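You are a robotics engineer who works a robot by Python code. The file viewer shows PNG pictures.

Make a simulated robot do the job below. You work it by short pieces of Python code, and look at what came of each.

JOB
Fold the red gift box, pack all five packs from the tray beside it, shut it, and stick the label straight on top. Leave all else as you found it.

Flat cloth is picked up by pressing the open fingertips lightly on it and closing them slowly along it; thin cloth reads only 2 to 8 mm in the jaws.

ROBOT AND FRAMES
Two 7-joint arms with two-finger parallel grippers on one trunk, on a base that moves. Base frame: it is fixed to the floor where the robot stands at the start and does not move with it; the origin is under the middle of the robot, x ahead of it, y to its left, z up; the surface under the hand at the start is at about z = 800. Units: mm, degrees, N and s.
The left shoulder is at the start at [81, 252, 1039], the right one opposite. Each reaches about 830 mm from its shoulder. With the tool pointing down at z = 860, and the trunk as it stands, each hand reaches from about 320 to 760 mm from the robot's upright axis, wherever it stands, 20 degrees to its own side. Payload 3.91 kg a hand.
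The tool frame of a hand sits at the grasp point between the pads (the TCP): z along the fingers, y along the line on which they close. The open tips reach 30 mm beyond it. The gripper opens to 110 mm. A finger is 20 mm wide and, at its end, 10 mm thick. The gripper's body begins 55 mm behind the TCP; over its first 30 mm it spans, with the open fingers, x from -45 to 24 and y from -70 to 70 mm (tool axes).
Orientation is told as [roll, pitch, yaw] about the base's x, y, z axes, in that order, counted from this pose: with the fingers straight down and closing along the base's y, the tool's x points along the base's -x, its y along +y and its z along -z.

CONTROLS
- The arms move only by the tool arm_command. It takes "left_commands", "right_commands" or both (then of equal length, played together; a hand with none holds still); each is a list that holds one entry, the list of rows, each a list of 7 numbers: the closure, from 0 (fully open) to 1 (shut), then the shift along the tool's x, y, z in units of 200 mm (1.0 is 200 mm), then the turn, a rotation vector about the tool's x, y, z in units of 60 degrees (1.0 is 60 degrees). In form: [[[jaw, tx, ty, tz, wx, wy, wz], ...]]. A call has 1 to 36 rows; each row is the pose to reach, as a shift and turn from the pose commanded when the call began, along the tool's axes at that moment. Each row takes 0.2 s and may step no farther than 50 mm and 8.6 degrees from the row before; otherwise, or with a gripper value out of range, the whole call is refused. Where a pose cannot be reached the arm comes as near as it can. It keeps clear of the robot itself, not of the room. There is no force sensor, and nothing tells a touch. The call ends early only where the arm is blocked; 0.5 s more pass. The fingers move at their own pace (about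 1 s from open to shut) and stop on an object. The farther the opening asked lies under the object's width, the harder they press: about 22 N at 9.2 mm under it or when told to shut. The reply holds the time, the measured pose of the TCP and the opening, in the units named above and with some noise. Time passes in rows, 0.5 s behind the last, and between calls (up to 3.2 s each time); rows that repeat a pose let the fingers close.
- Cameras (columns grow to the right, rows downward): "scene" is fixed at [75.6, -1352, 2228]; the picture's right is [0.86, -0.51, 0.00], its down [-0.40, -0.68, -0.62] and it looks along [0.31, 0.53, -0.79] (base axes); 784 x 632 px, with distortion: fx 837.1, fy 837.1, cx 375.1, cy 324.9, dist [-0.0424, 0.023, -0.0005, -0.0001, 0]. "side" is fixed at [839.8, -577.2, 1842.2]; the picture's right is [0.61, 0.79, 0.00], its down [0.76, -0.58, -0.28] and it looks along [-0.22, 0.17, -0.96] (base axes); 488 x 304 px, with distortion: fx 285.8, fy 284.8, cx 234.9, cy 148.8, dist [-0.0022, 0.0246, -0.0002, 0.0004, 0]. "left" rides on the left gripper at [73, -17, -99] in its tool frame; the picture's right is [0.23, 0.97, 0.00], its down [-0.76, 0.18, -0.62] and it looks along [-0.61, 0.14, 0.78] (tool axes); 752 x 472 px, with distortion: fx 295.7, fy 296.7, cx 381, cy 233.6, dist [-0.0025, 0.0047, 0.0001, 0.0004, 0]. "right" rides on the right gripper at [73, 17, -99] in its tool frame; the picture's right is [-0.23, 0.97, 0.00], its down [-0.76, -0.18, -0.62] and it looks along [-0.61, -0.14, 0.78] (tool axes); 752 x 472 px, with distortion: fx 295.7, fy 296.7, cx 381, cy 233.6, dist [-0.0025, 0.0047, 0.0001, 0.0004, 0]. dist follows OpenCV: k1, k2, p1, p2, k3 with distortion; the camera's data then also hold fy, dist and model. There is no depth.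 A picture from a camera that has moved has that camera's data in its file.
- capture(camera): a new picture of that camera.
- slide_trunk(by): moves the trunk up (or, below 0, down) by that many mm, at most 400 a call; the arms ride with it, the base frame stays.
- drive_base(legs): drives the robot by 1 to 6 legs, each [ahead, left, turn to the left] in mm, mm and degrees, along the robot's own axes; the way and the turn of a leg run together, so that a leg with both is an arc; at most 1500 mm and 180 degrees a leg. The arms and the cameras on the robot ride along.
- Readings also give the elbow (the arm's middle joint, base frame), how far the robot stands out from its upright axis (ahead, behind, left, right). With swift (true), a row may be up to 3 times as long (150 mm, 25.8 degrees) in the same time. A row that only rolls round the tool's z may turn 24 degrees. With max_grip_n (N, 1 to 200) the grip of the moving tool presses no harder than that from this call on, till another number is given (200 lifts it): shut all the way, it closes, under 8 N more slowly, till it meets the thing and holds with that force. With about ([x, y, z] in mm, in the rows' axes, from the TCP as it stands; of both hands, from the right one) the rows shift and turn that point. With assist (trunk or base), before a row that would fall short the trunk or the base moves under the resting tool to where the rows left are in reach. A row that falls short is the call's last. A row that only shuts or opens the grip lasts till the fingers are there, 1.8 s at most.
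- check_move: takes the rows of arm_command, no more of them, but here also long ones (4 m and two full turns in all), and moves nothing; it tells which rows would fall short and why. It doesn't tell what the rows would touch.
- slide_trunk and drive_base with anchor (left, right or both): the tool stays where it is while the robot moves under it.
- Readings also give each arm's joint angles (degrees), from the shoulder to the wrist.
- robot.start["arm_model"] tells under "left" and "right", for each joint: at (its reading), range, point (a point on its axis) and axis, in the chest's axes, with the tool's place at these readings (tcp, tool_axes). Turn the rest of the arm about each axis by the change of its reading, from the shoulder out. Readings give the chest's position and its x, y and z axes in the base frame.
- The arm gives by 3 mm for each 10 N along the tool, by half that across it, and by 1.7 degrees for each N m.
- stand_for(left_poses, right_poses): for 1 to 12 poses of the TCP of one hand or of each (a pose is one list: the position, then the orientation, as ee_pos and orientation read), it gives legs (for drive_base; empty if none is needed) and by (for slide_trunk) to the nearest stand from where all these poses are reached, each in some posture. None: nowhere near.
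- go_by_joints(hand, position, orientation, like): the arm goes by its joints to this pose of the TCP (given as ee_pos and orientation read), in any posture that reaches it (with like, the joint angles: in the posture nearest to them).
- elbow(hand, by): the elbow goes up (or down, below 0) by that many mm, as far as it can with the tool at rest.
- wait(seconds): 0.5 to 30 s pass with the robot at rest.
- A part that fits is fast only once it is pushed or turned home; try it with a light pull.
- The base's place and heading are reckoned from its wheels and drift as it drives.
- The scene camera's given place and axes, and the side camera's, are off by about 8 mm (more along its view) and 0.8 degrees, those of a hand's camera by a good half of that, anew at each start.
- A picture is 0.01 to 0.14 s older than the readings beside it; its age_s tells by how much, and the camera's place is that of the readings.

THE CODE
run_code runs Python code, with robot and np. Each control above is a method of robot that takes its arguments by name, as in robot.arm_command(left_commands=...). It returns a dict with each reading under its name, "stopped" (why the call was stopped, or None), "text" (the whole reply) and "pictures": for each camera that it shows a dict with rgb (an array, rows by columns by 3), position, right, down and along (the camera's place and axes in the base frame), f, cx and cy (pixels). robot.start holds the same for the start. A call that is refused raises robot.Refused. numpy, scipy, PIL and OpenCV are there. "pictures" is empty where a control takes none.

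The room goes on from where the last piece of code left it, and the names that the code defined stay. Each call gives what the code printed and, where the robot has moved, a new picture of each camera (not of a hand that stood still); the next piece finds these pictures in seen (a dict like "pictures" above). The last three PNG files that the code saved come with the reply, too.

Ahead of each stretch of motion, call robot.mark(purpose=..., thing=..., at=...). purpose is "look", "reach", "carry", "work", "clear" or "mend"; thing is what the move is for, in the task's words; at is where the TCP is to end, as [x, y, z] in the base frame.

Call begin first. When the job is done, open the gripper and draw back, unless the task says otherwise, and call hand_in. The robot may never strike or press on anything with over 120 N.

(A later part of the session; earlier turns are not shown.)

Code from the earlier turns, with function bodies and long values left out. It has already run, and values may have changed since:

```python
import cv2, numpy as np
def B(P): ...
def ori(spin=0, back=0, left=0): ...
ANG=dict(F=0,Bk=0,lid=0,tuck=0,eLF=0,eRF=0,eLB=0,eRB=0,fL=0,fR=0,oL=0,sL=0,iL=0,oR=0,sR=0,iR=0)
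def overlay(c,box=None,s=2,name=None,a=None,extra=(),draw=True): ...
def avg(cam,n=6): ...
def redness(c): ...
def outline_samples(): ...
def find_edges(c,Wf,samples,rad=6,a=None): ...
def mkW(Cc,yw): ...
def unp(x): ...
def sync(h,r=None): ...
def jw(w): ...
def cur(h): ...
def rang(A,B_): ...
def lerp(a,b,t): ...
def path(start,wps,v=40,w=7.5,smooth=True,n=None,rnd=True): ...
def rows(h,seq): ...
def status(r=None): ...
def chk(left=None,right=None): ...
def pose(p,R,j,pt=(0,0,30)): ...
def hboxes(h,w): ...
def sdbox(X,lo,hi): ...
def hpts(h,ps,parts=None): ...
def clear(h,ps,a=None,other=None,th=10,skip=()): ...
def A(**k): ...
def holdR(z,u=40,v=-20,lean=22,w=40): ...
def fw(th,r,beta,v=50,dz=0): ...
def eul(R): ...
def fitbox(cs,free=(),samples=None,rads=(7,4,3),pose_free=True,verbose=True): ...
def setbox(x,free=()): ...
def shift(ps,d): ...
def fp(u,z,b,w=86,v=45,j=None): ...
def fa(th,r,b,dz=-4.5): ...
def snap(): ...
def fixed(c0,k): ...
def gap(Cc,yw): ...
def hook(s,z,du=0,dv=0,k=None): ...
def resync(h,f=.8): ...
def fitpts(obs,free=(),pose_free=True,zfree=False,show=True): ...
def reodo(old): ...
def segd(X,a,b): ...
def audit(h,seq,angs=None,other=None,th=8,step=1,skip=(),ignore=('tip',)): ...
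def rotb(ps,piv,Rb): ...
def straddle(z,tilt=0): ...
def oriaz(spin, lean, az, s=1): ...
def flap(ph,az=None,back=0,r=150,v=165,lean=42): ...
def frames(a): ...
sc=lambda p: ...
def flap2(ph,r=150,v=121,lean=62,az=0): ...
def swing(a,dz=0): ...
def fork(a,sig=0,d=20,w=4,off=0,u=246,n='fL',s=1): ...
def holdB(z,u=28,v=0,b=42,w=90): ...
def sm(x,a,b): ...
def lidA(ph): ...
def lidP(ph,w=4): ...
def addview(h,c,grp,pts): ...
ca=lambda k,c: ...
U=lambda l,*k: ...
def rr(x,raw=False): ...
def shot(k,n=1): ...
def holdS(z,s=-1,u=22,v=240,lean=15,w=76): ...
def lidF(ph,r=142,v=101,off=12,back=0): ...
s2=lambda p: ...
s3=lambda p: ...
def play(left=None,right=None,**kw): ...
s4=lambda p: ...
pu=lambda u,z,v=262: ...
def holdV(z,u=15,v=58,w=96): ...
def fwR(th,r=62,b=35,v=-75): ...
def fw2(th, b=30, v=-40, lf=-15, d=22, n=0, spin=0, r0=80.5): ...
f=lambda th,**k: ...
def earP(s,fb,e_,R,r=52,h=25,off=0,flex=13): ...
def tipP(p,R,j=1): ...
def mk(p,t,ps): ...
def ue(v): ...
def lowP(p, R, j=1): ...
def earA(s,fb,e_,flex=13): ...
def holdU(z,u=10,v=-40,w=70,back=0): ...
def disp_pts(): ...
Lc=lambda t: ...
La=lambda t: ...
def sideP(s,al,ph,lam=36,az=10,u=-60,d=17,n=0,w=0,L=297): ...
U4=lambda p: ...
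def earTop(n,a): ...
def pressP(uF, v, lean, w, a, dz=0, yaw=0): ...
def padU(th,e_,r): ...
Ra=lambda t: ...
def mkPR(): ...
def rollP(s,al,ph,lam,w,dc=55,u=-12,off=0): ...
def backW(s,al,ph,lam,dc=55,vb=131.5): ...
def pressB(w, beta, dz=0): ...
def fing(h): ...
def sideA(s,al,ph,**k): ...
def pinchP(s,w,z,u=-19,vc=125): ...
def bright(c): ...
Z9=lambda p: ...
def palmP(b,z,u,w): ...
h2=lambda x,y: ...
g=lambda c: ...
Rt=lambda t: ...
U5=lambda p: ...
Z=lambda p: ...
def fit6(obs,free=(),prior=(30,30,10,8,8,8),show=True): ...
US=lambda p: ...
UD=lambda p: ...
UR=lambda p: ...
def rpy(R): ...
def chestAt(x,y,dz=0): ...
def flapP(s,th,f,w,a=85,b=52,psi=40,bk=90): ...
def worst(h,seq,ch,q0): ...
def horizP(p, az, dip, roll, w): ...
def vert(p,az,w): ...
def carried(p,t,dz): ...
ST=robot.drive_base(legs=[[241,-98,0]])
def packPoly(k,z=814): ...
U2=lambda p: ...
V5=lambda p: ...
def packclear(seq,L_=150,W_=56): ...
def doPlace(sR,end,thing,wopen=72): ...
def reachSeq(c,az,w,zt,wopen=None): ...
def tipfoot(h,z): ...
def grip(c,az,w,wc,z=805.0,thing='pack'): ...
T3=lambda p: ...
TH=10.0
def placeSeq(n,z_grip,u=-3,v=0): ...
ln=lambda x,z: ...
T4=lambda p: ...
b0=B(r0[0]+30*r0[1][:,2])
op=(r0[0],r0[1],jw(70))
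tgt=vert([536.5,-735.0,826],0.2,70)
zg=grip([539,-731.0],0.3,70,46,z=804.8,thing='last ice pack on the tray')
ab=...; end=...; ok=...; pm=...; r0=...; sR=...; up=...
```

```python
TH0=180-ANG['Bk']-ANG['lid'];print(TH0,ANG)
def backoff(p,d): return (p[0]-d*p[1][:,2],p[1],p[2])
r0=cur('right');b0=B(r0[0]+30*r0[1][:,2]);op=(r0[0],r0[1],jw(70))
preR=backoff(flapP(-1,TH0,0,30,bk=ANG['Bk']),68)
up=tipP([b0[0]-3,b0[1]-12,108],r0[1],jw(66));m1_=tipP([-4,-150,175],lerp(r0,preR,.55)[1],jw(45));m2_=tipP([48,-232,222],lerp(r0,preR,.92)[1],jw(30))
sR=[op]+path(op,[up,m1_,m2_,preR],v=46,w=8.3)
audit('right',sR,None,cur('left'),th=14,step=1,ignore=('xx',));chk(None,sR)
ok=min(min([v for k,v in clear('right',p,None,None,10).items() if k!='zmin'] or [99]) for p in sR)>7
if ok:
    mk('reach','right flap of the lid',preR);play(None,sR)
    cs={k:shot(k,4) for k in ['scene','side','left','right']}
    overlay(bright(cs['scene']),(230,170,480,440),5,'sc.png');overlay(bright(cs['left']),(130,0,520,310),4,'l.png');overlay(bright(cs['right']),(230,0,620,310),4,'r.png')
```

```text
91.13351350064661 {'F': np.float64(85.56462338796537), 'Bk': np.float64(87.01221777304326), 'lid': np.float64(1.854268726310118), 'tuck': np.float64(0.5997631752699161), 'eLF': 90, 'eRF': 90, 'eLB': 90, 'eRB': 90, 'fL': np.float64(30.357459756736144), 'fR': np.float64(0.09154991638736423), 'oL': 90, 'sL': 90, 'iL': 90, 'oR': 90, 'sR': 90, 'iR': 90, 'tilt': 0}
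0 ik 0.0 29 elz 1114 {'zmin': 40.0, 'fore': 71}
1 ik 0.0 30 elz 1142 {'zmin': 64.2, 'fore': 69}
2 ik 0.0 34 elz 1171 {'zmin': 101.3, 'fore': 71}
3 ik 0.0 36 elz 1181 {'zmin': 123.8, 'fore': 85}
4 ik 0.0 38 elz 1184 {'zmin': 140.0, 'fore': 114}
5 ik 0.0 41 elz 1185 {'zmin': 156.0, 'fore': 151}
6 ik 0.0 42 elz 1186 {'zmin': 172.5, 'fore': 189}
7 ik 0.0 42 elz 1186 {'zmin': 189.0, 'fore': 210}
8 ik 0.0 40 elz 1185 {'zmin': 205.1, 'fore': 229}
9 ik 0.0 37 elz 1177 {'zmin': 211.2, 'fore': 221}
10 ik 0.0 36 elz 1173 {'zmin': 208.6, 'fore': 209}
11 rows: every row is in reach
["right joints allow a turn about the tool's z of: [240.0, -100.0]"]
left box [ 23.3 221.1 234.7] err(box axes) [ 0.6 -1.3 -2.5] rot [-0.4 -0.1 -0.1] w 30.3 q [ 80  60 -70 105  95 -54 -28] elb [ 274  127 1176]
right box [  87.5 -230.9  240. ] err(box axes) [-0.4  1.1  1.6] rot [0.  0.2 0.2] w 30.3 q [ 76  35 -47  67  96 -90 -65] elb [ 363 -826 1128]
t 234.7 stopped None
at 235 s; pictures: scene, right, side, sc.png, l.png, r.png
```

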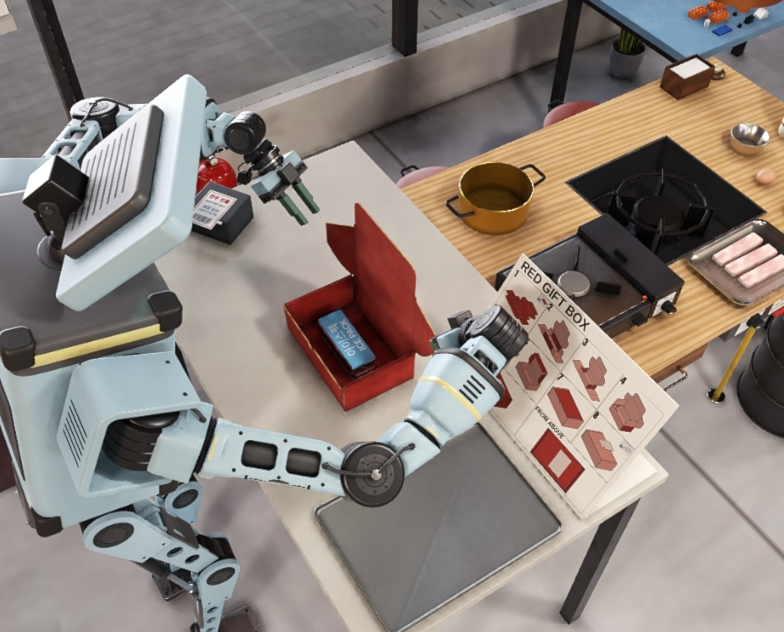

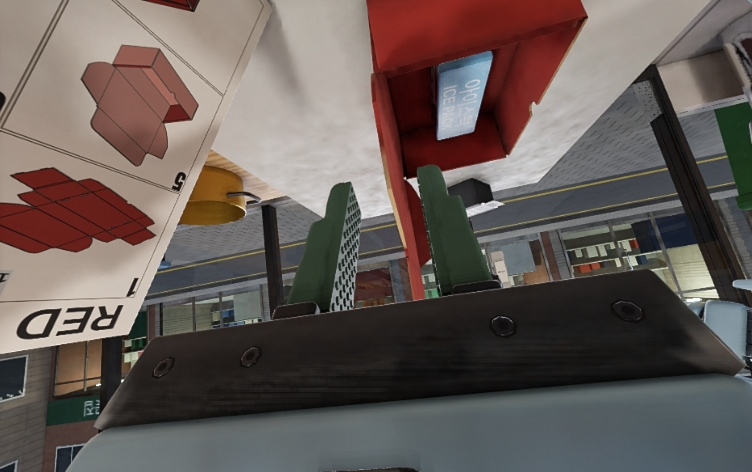

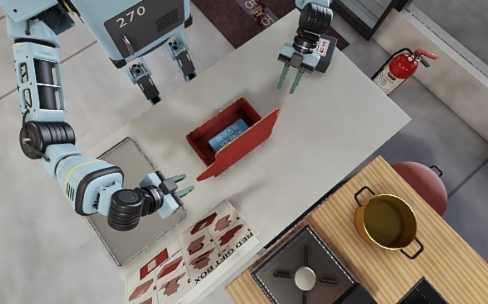

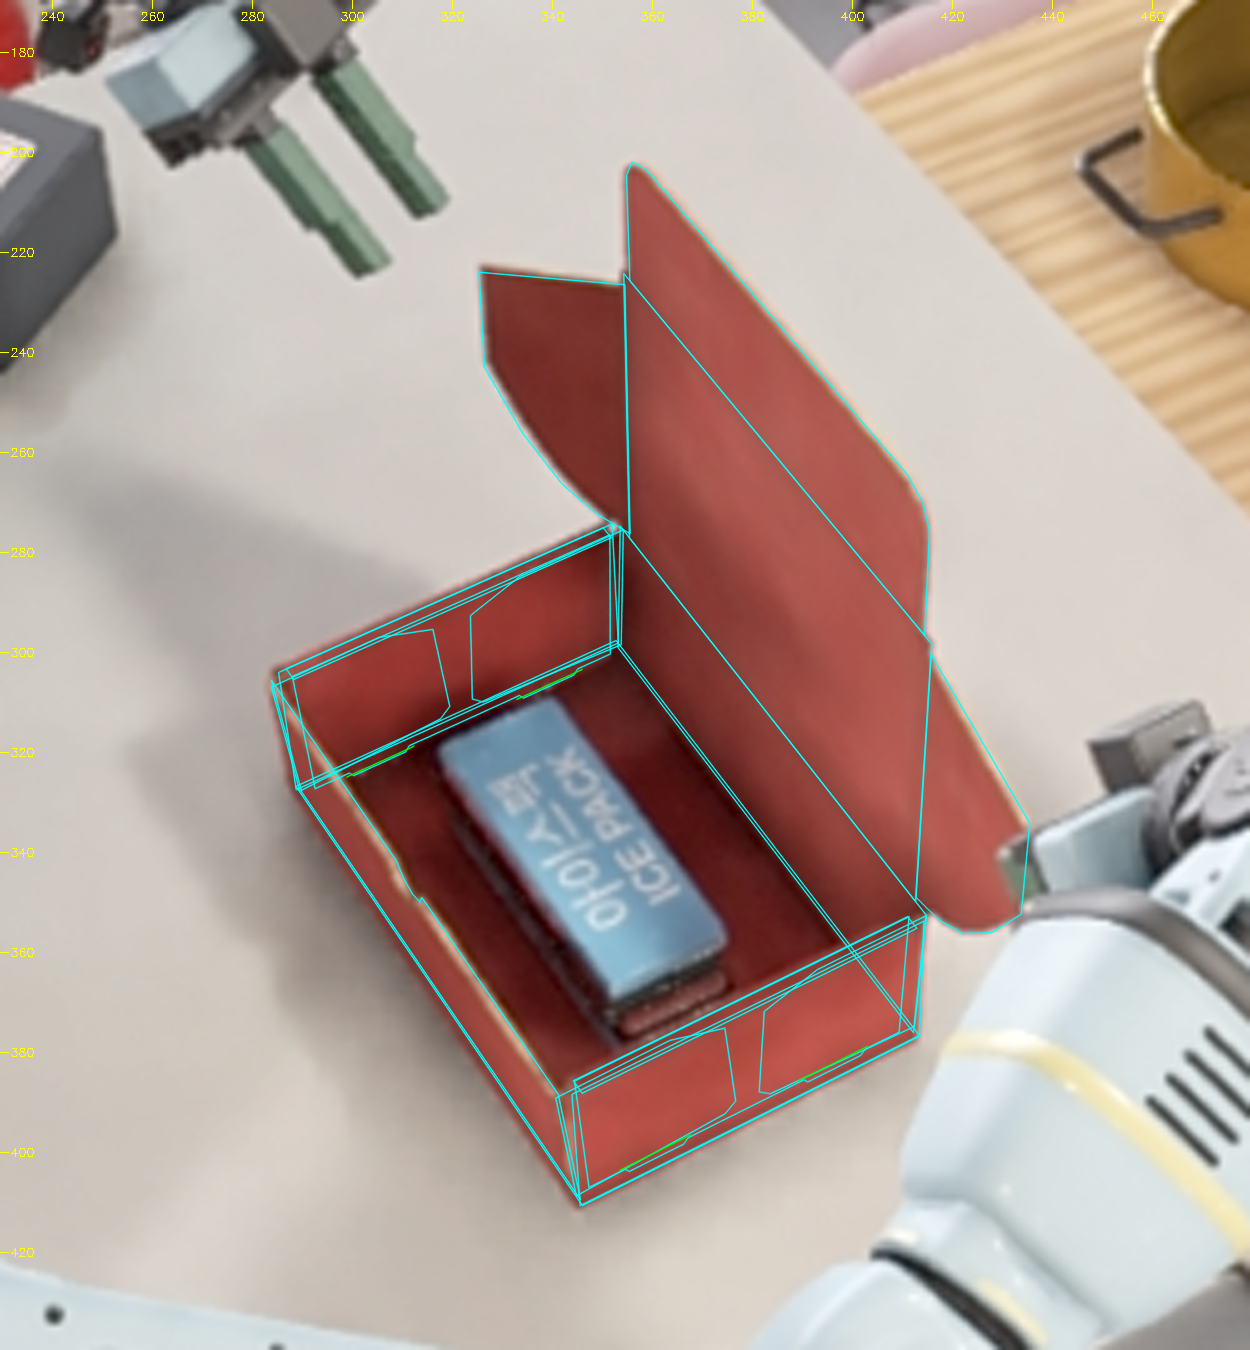

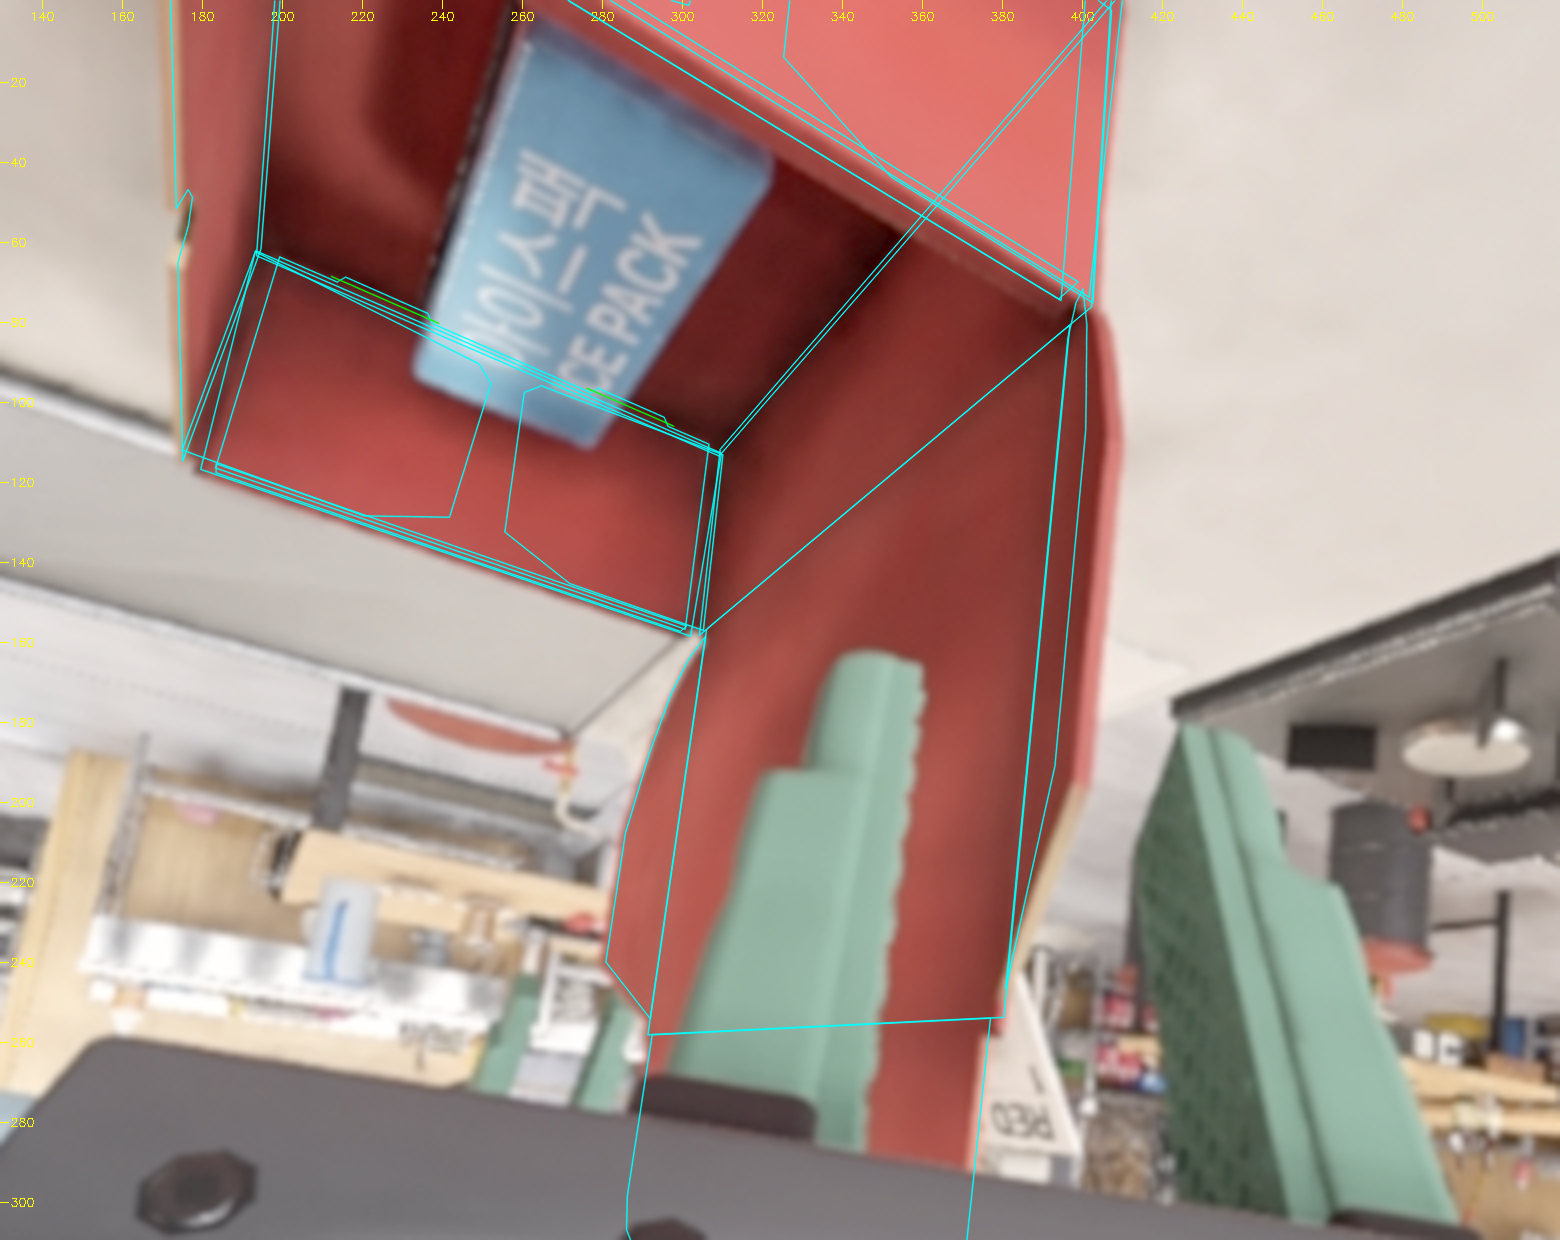

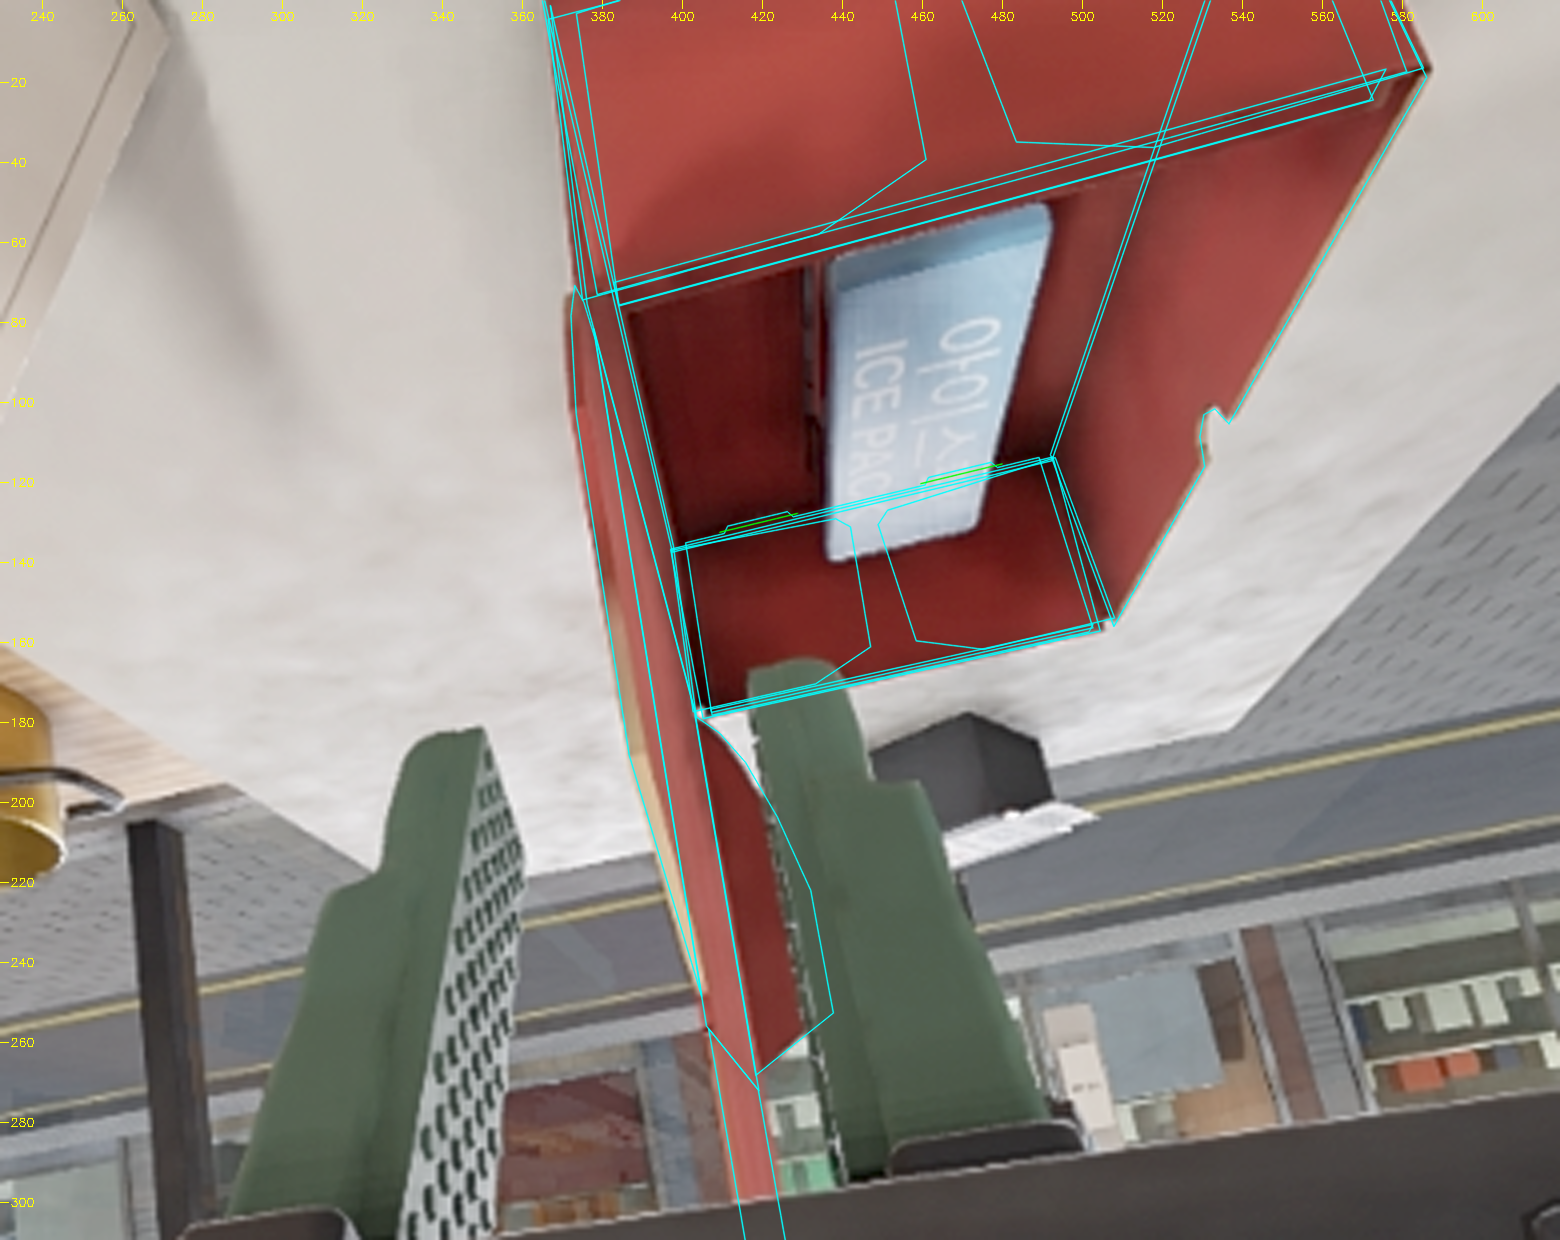

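```python
resync('left',.7);resync('right',.6)
fL0=28.5
aL=flapP(1,TH0,fL0,30,bk=87);aR=flapP(-1,TH0,0,30,bk=87)
apL=path(cur('left'),[aL],v=26);apR=path(cur('right'),[aR],v=26)
KEY=[]
fr_=np.array([4,11.5,19.5,27.5,35.5,43.5,51.5,59.5,67.5,75.5,83,90,95,97,97,96,95,94,93.5])
th_=np.array([91.1,91,91,90.5,90,89.5,89,88.5,88,87.5,87,85.5,82,76,69,62,55,50,48])
for f,th in zip(fr_,th_):
    fl=fL0+(97-fL0)*min(1,f/95.)**1.0 if th>80 else f
    bk=87+3.3*sm(91.1-th,0,22)
    KEY.append((th,min(fl,97),f,bk))
sL=[flapP(1,th,fl,0,bk=bk) for th,fl,f,bk in KEY];sR=[flapP(-1,th,f,0,bk=bk) for th,fl,f,bk in KEY]
angs=[A(Bk=bk,lid=180-bk-th,fL=fl,fR=f) for th,fl,f,bk in KEY]
audit('left',sL,angs,sR,th=8,step=2,skip=('fL',),ignore=('xx',));audit('right',sR,angs,sL,th=8,step=2,skip=('fR',),ignore=('xx',))
chk(apL+sL,apR+sR);print(len(apL),len(apR),[round(rang(a[1],b[1]),1) for a,b in zip(sR,sR[1:])])
```

```text
0 ik 0.0 46 elz 1152 {'zmin': 157.4, 'fore': 221}
2 ik 0.0 38 elz 1151 {'zmin': 157.5, 'fore': 224}
4 ik 0.0 31 elz 1142 {'zmin': 157.0, 'fore': 220}
6 ik 0.0 27 elz 1127 {'zmin': 155.9, 'fore': 209}
8 ik 0.0 25 elz 1112 {'zmin': 154.8, 'fore': 193}
10 ik 0.0 26 elz 1120 {'zmin': 153.7, 'fore': 174}
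12 ik 0.0 26 elz 1152 {'zmin': 147.9, 'fore': 151}
14 ik 0.0 21 elz 1088 {'zmin': 114.9, 'fore': 144}
16 ik 0.0 26 elz 986 {'zmin': 59.5, 'fore': 132}
18 ik 0.0 31 elz 960 {'zmin': 31.9, 'fore': 135}
0 ik 0.0 36 elz 1104 {'zmin': 156.9, 'fore': 187}
2 ik 0.0 47 elz 1095 {'zmin': 157.2, 'fore': 208}
4 ik 0.0 42 elz 1091 {'zmin': 157.0, 'fore': 220}
6 ik 0.0 32 elz 1079 {'zmin': 156.0, 'fore': 219}
8 ik 0.0 27 elz 1060 {'zmin': 154.9, 'fore': 206}
10 ik 0.0 26 elz 1074 {'zmin': 153.7, 'fore': 185}
12 ik 0.0 25 elz 1124 {'zmin': 147.9, 'fore': 156}
14 ik 0.0 21 elz 1076 {'zmin': 114.9, 'fore': 145}
16 ik 0.0 28 elz 977 {'zmin': 59.5, 'fore': 132}
18 ik 0.0 32 elz 953 {'zmin': 31.9, 'fore': 135}
23 rows: every row is in reach
4 4 [np.float64(7.5), np.float64(8.0), np.float64(8.0), np.float64(8.0), np.float64(8.0), np.float64(8.0), np.float64(8.0), np.float64(8.0), np.float64(8.0), np.float64(7.5), np.float64(7.2), np.float64(6.1), np.float64(6.3), np.float64(7.0), np.float64(7.1), np.float64(7.1), np.float64(5.1), np.float64(2.1)]
at 235 s; pictures: scene, side
```

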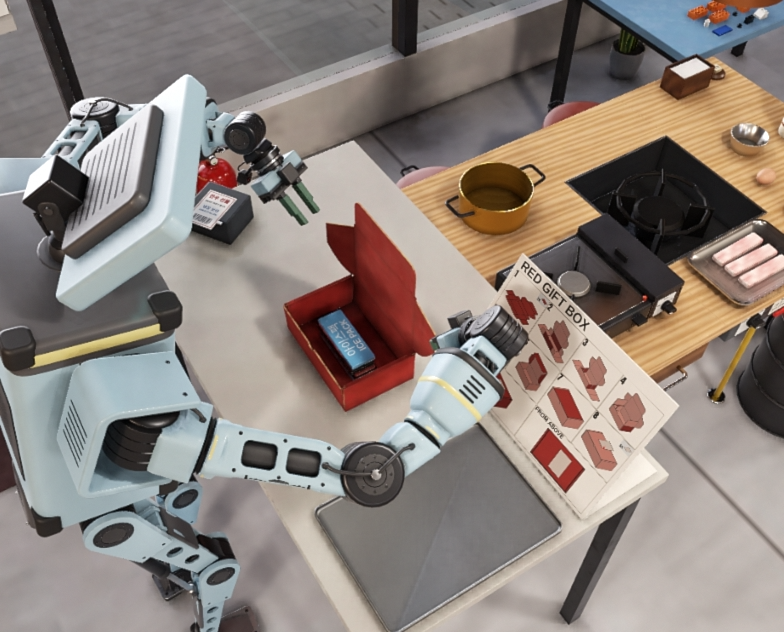

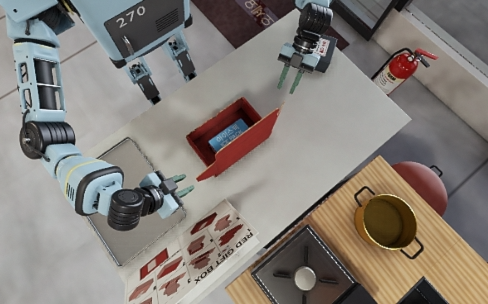

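```python
mk('reach','side flaps of the lid',aR)
cL=(aL[0],aL[1],1.0);cR=(aR[0],aR[1],1.0)
half=lambda p:(p[0],p[1],jw(16))
play(apL[:-1]+[half(aL),cL],apR[:-1]+[half(aR),cR],max_grip_n=10)
cs={k:shot(k,4) for k in ['scene','side','left','right']}
overlay(bright(cs['scene']),(230,170,480,440),5,'sc.png');overlay(bright(cs['left']),(130,0,520,310),3,'l.png');overlay(bright(cs['right']),(230,0,620,310),3,'r.png');0
```

```text
["left joints allow a turn about the tool's z of: [150.0, -190.0]", "right joints allow a turn about the tool's z of: [240.0, -100.0]"]
left box [ 49.5 181.3 188.1] err(box axes) [-3.4  2.2  1.1] rot [ 0.2 -0.3  0.1] w 2.4 q [ 79  51 -75  97  89 -51 -21] elb [ 311   88 1155]
right box [  86.5 -187.9  184. ] err(box axes) [-0.3  0.4 -2.3] rot [-0.1 -0.3 -0.1] w 2.7 q [ 72  31 -50  68  94 -82 -65] elb [ 364 -805 1102]
t 237.8 stopped None
at 238 s; pictures: scene, right, left, side, sc.png, l.png, r.png
```

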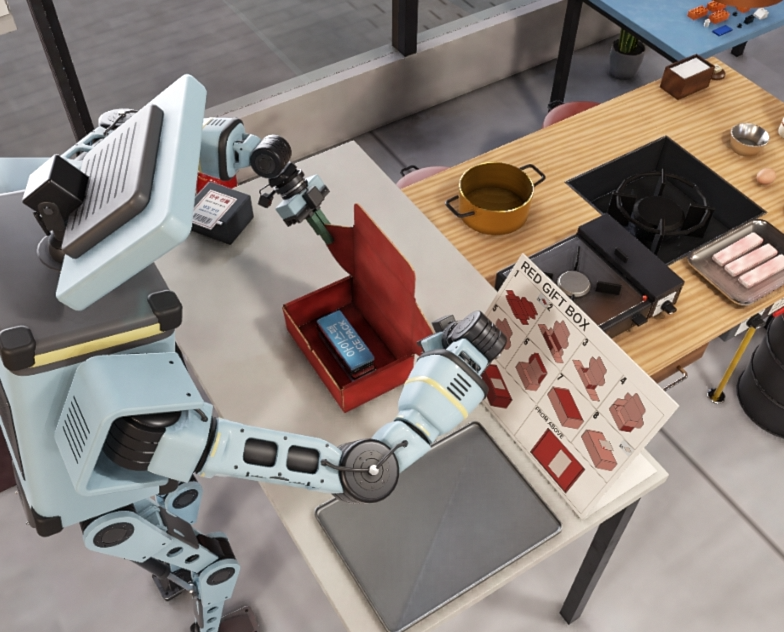

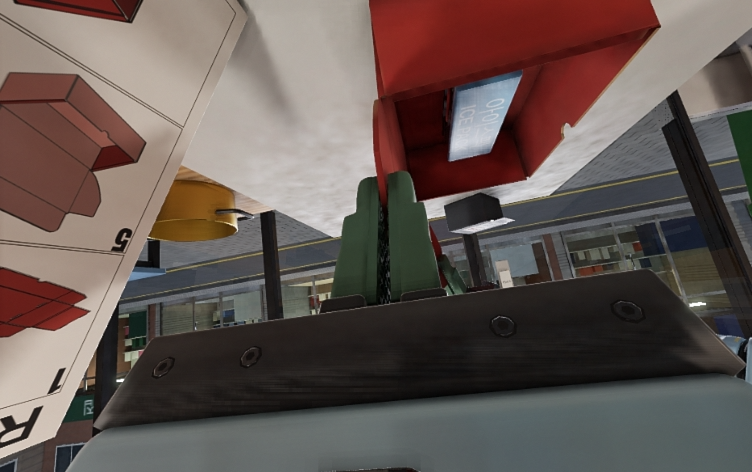

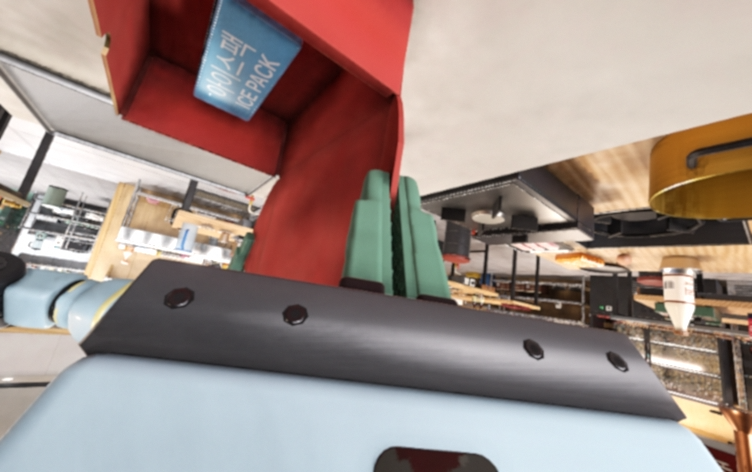

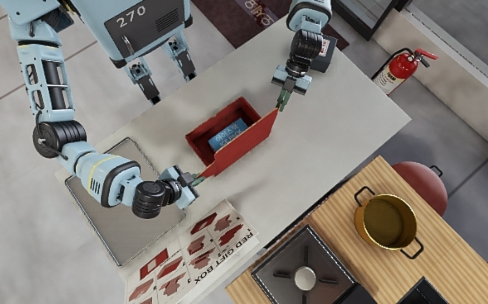

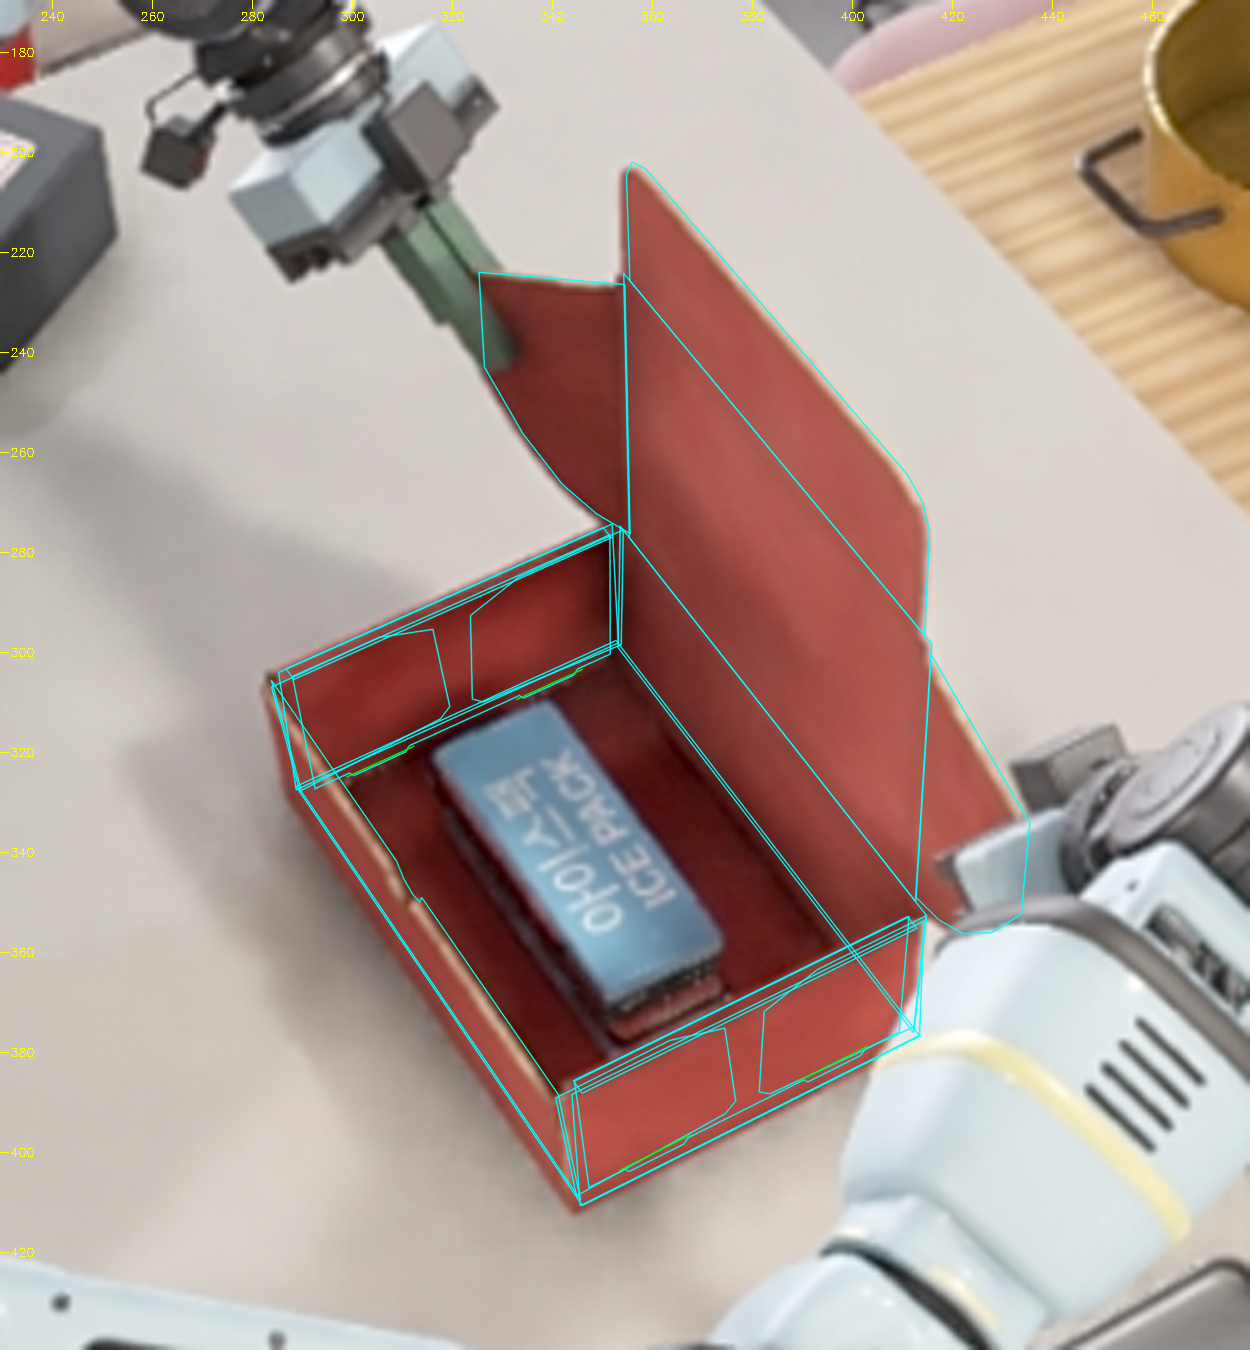

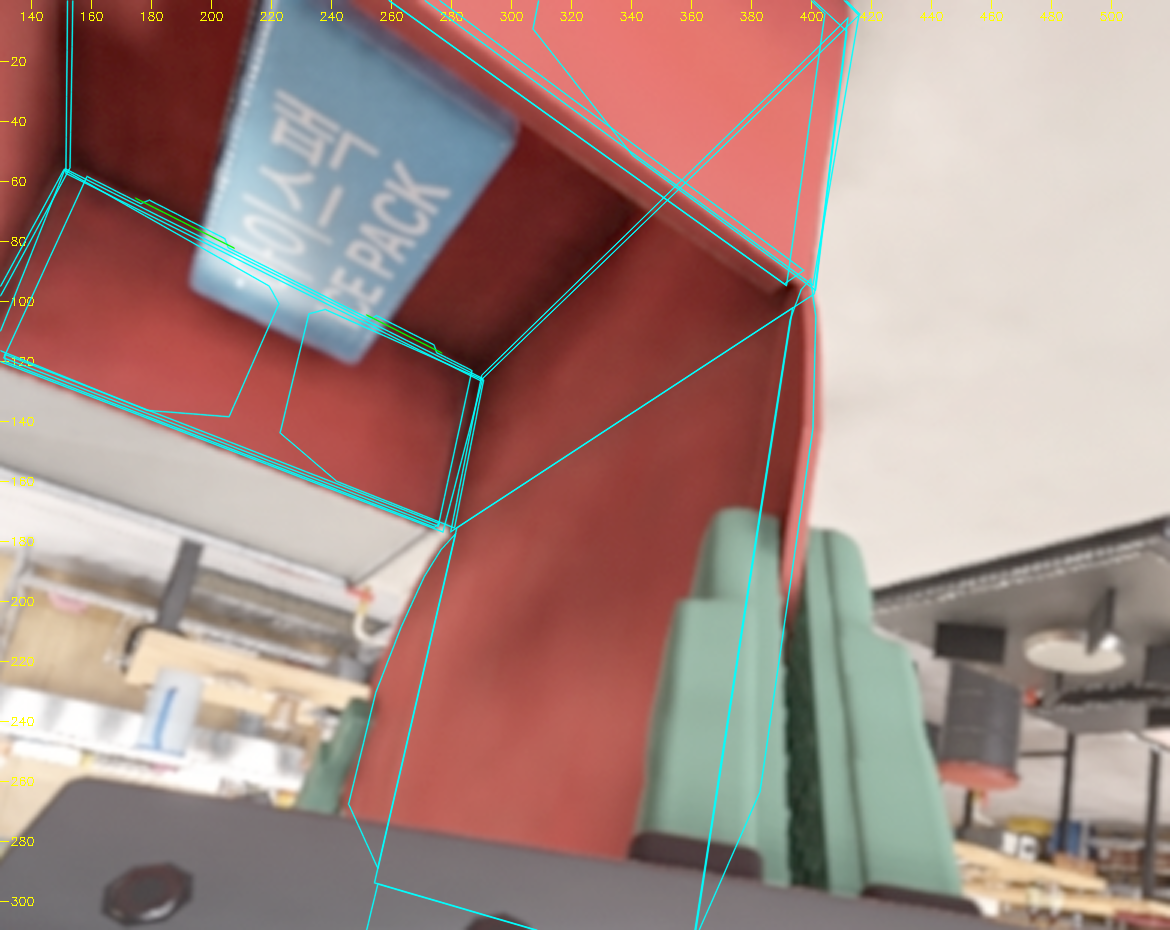

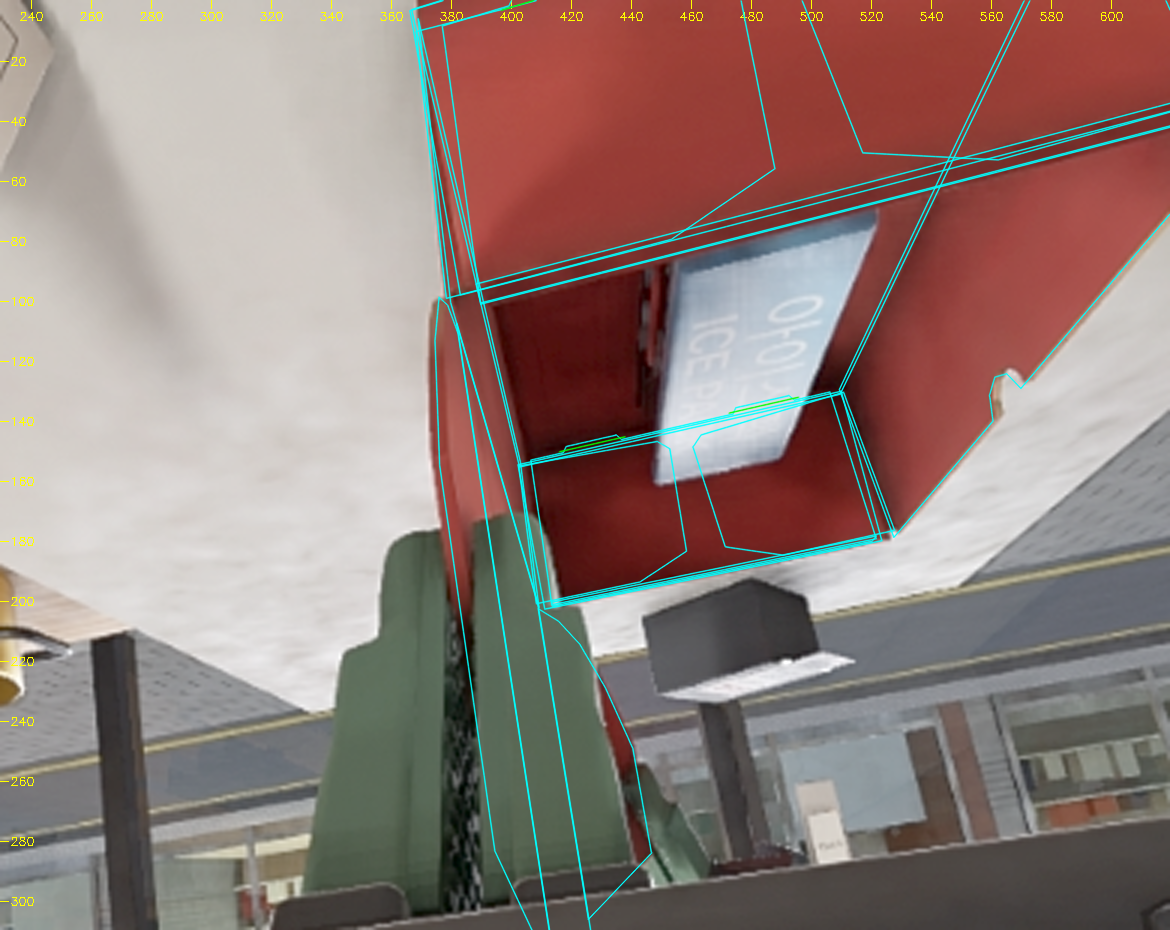

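```python
resync('left',.5);resync('right',.5)
one=lambda p:(p[0],p[1],1.0)
sL=[one(p) for p in sL];sR=[one(p) for p in sR]
mk('work','side flaps of the lid',sR[12])
play(sL[:13],sR[:13])
cs={k:shot(k,4) for k in ['scene','side','left','right']}
ANG.update(angs[12])
overlay(bright(cs['scene']),(230,170,480,440),5,'sc.png');overlay(bright(cs['left']),(200,0,560,310),4,'l.png');overlay(bright(cs['right']),(200,0,560,310),4,'r.png');0
```

```text
["left joints allow a turn about the tool's z of: [310.0, -150.0]", "right joints allow a turn about the tool's z of: [130.0, -310.0]"]
left box [ -1.  107.7 179.1] err(box axes) [0.  0.4 3.6] rot [-0.2  0.  -0.1] w 2.4 q [ 69  32 -77 119  14 -94  84] elb [ 348   -1 1079]
right box [  -2.4 -111.6  173.7] err(box axes) [-1.1 -1.8 -1.8] rot [ 0. -0. -0.] w 2.5 q [ 52  24 -58 118   3 -96  65] elb [ 310 -764 1008]
t 240.9 stopped None
at 241 s; pictures: scene, right, left, side, sc.png, l.png, r.png
```

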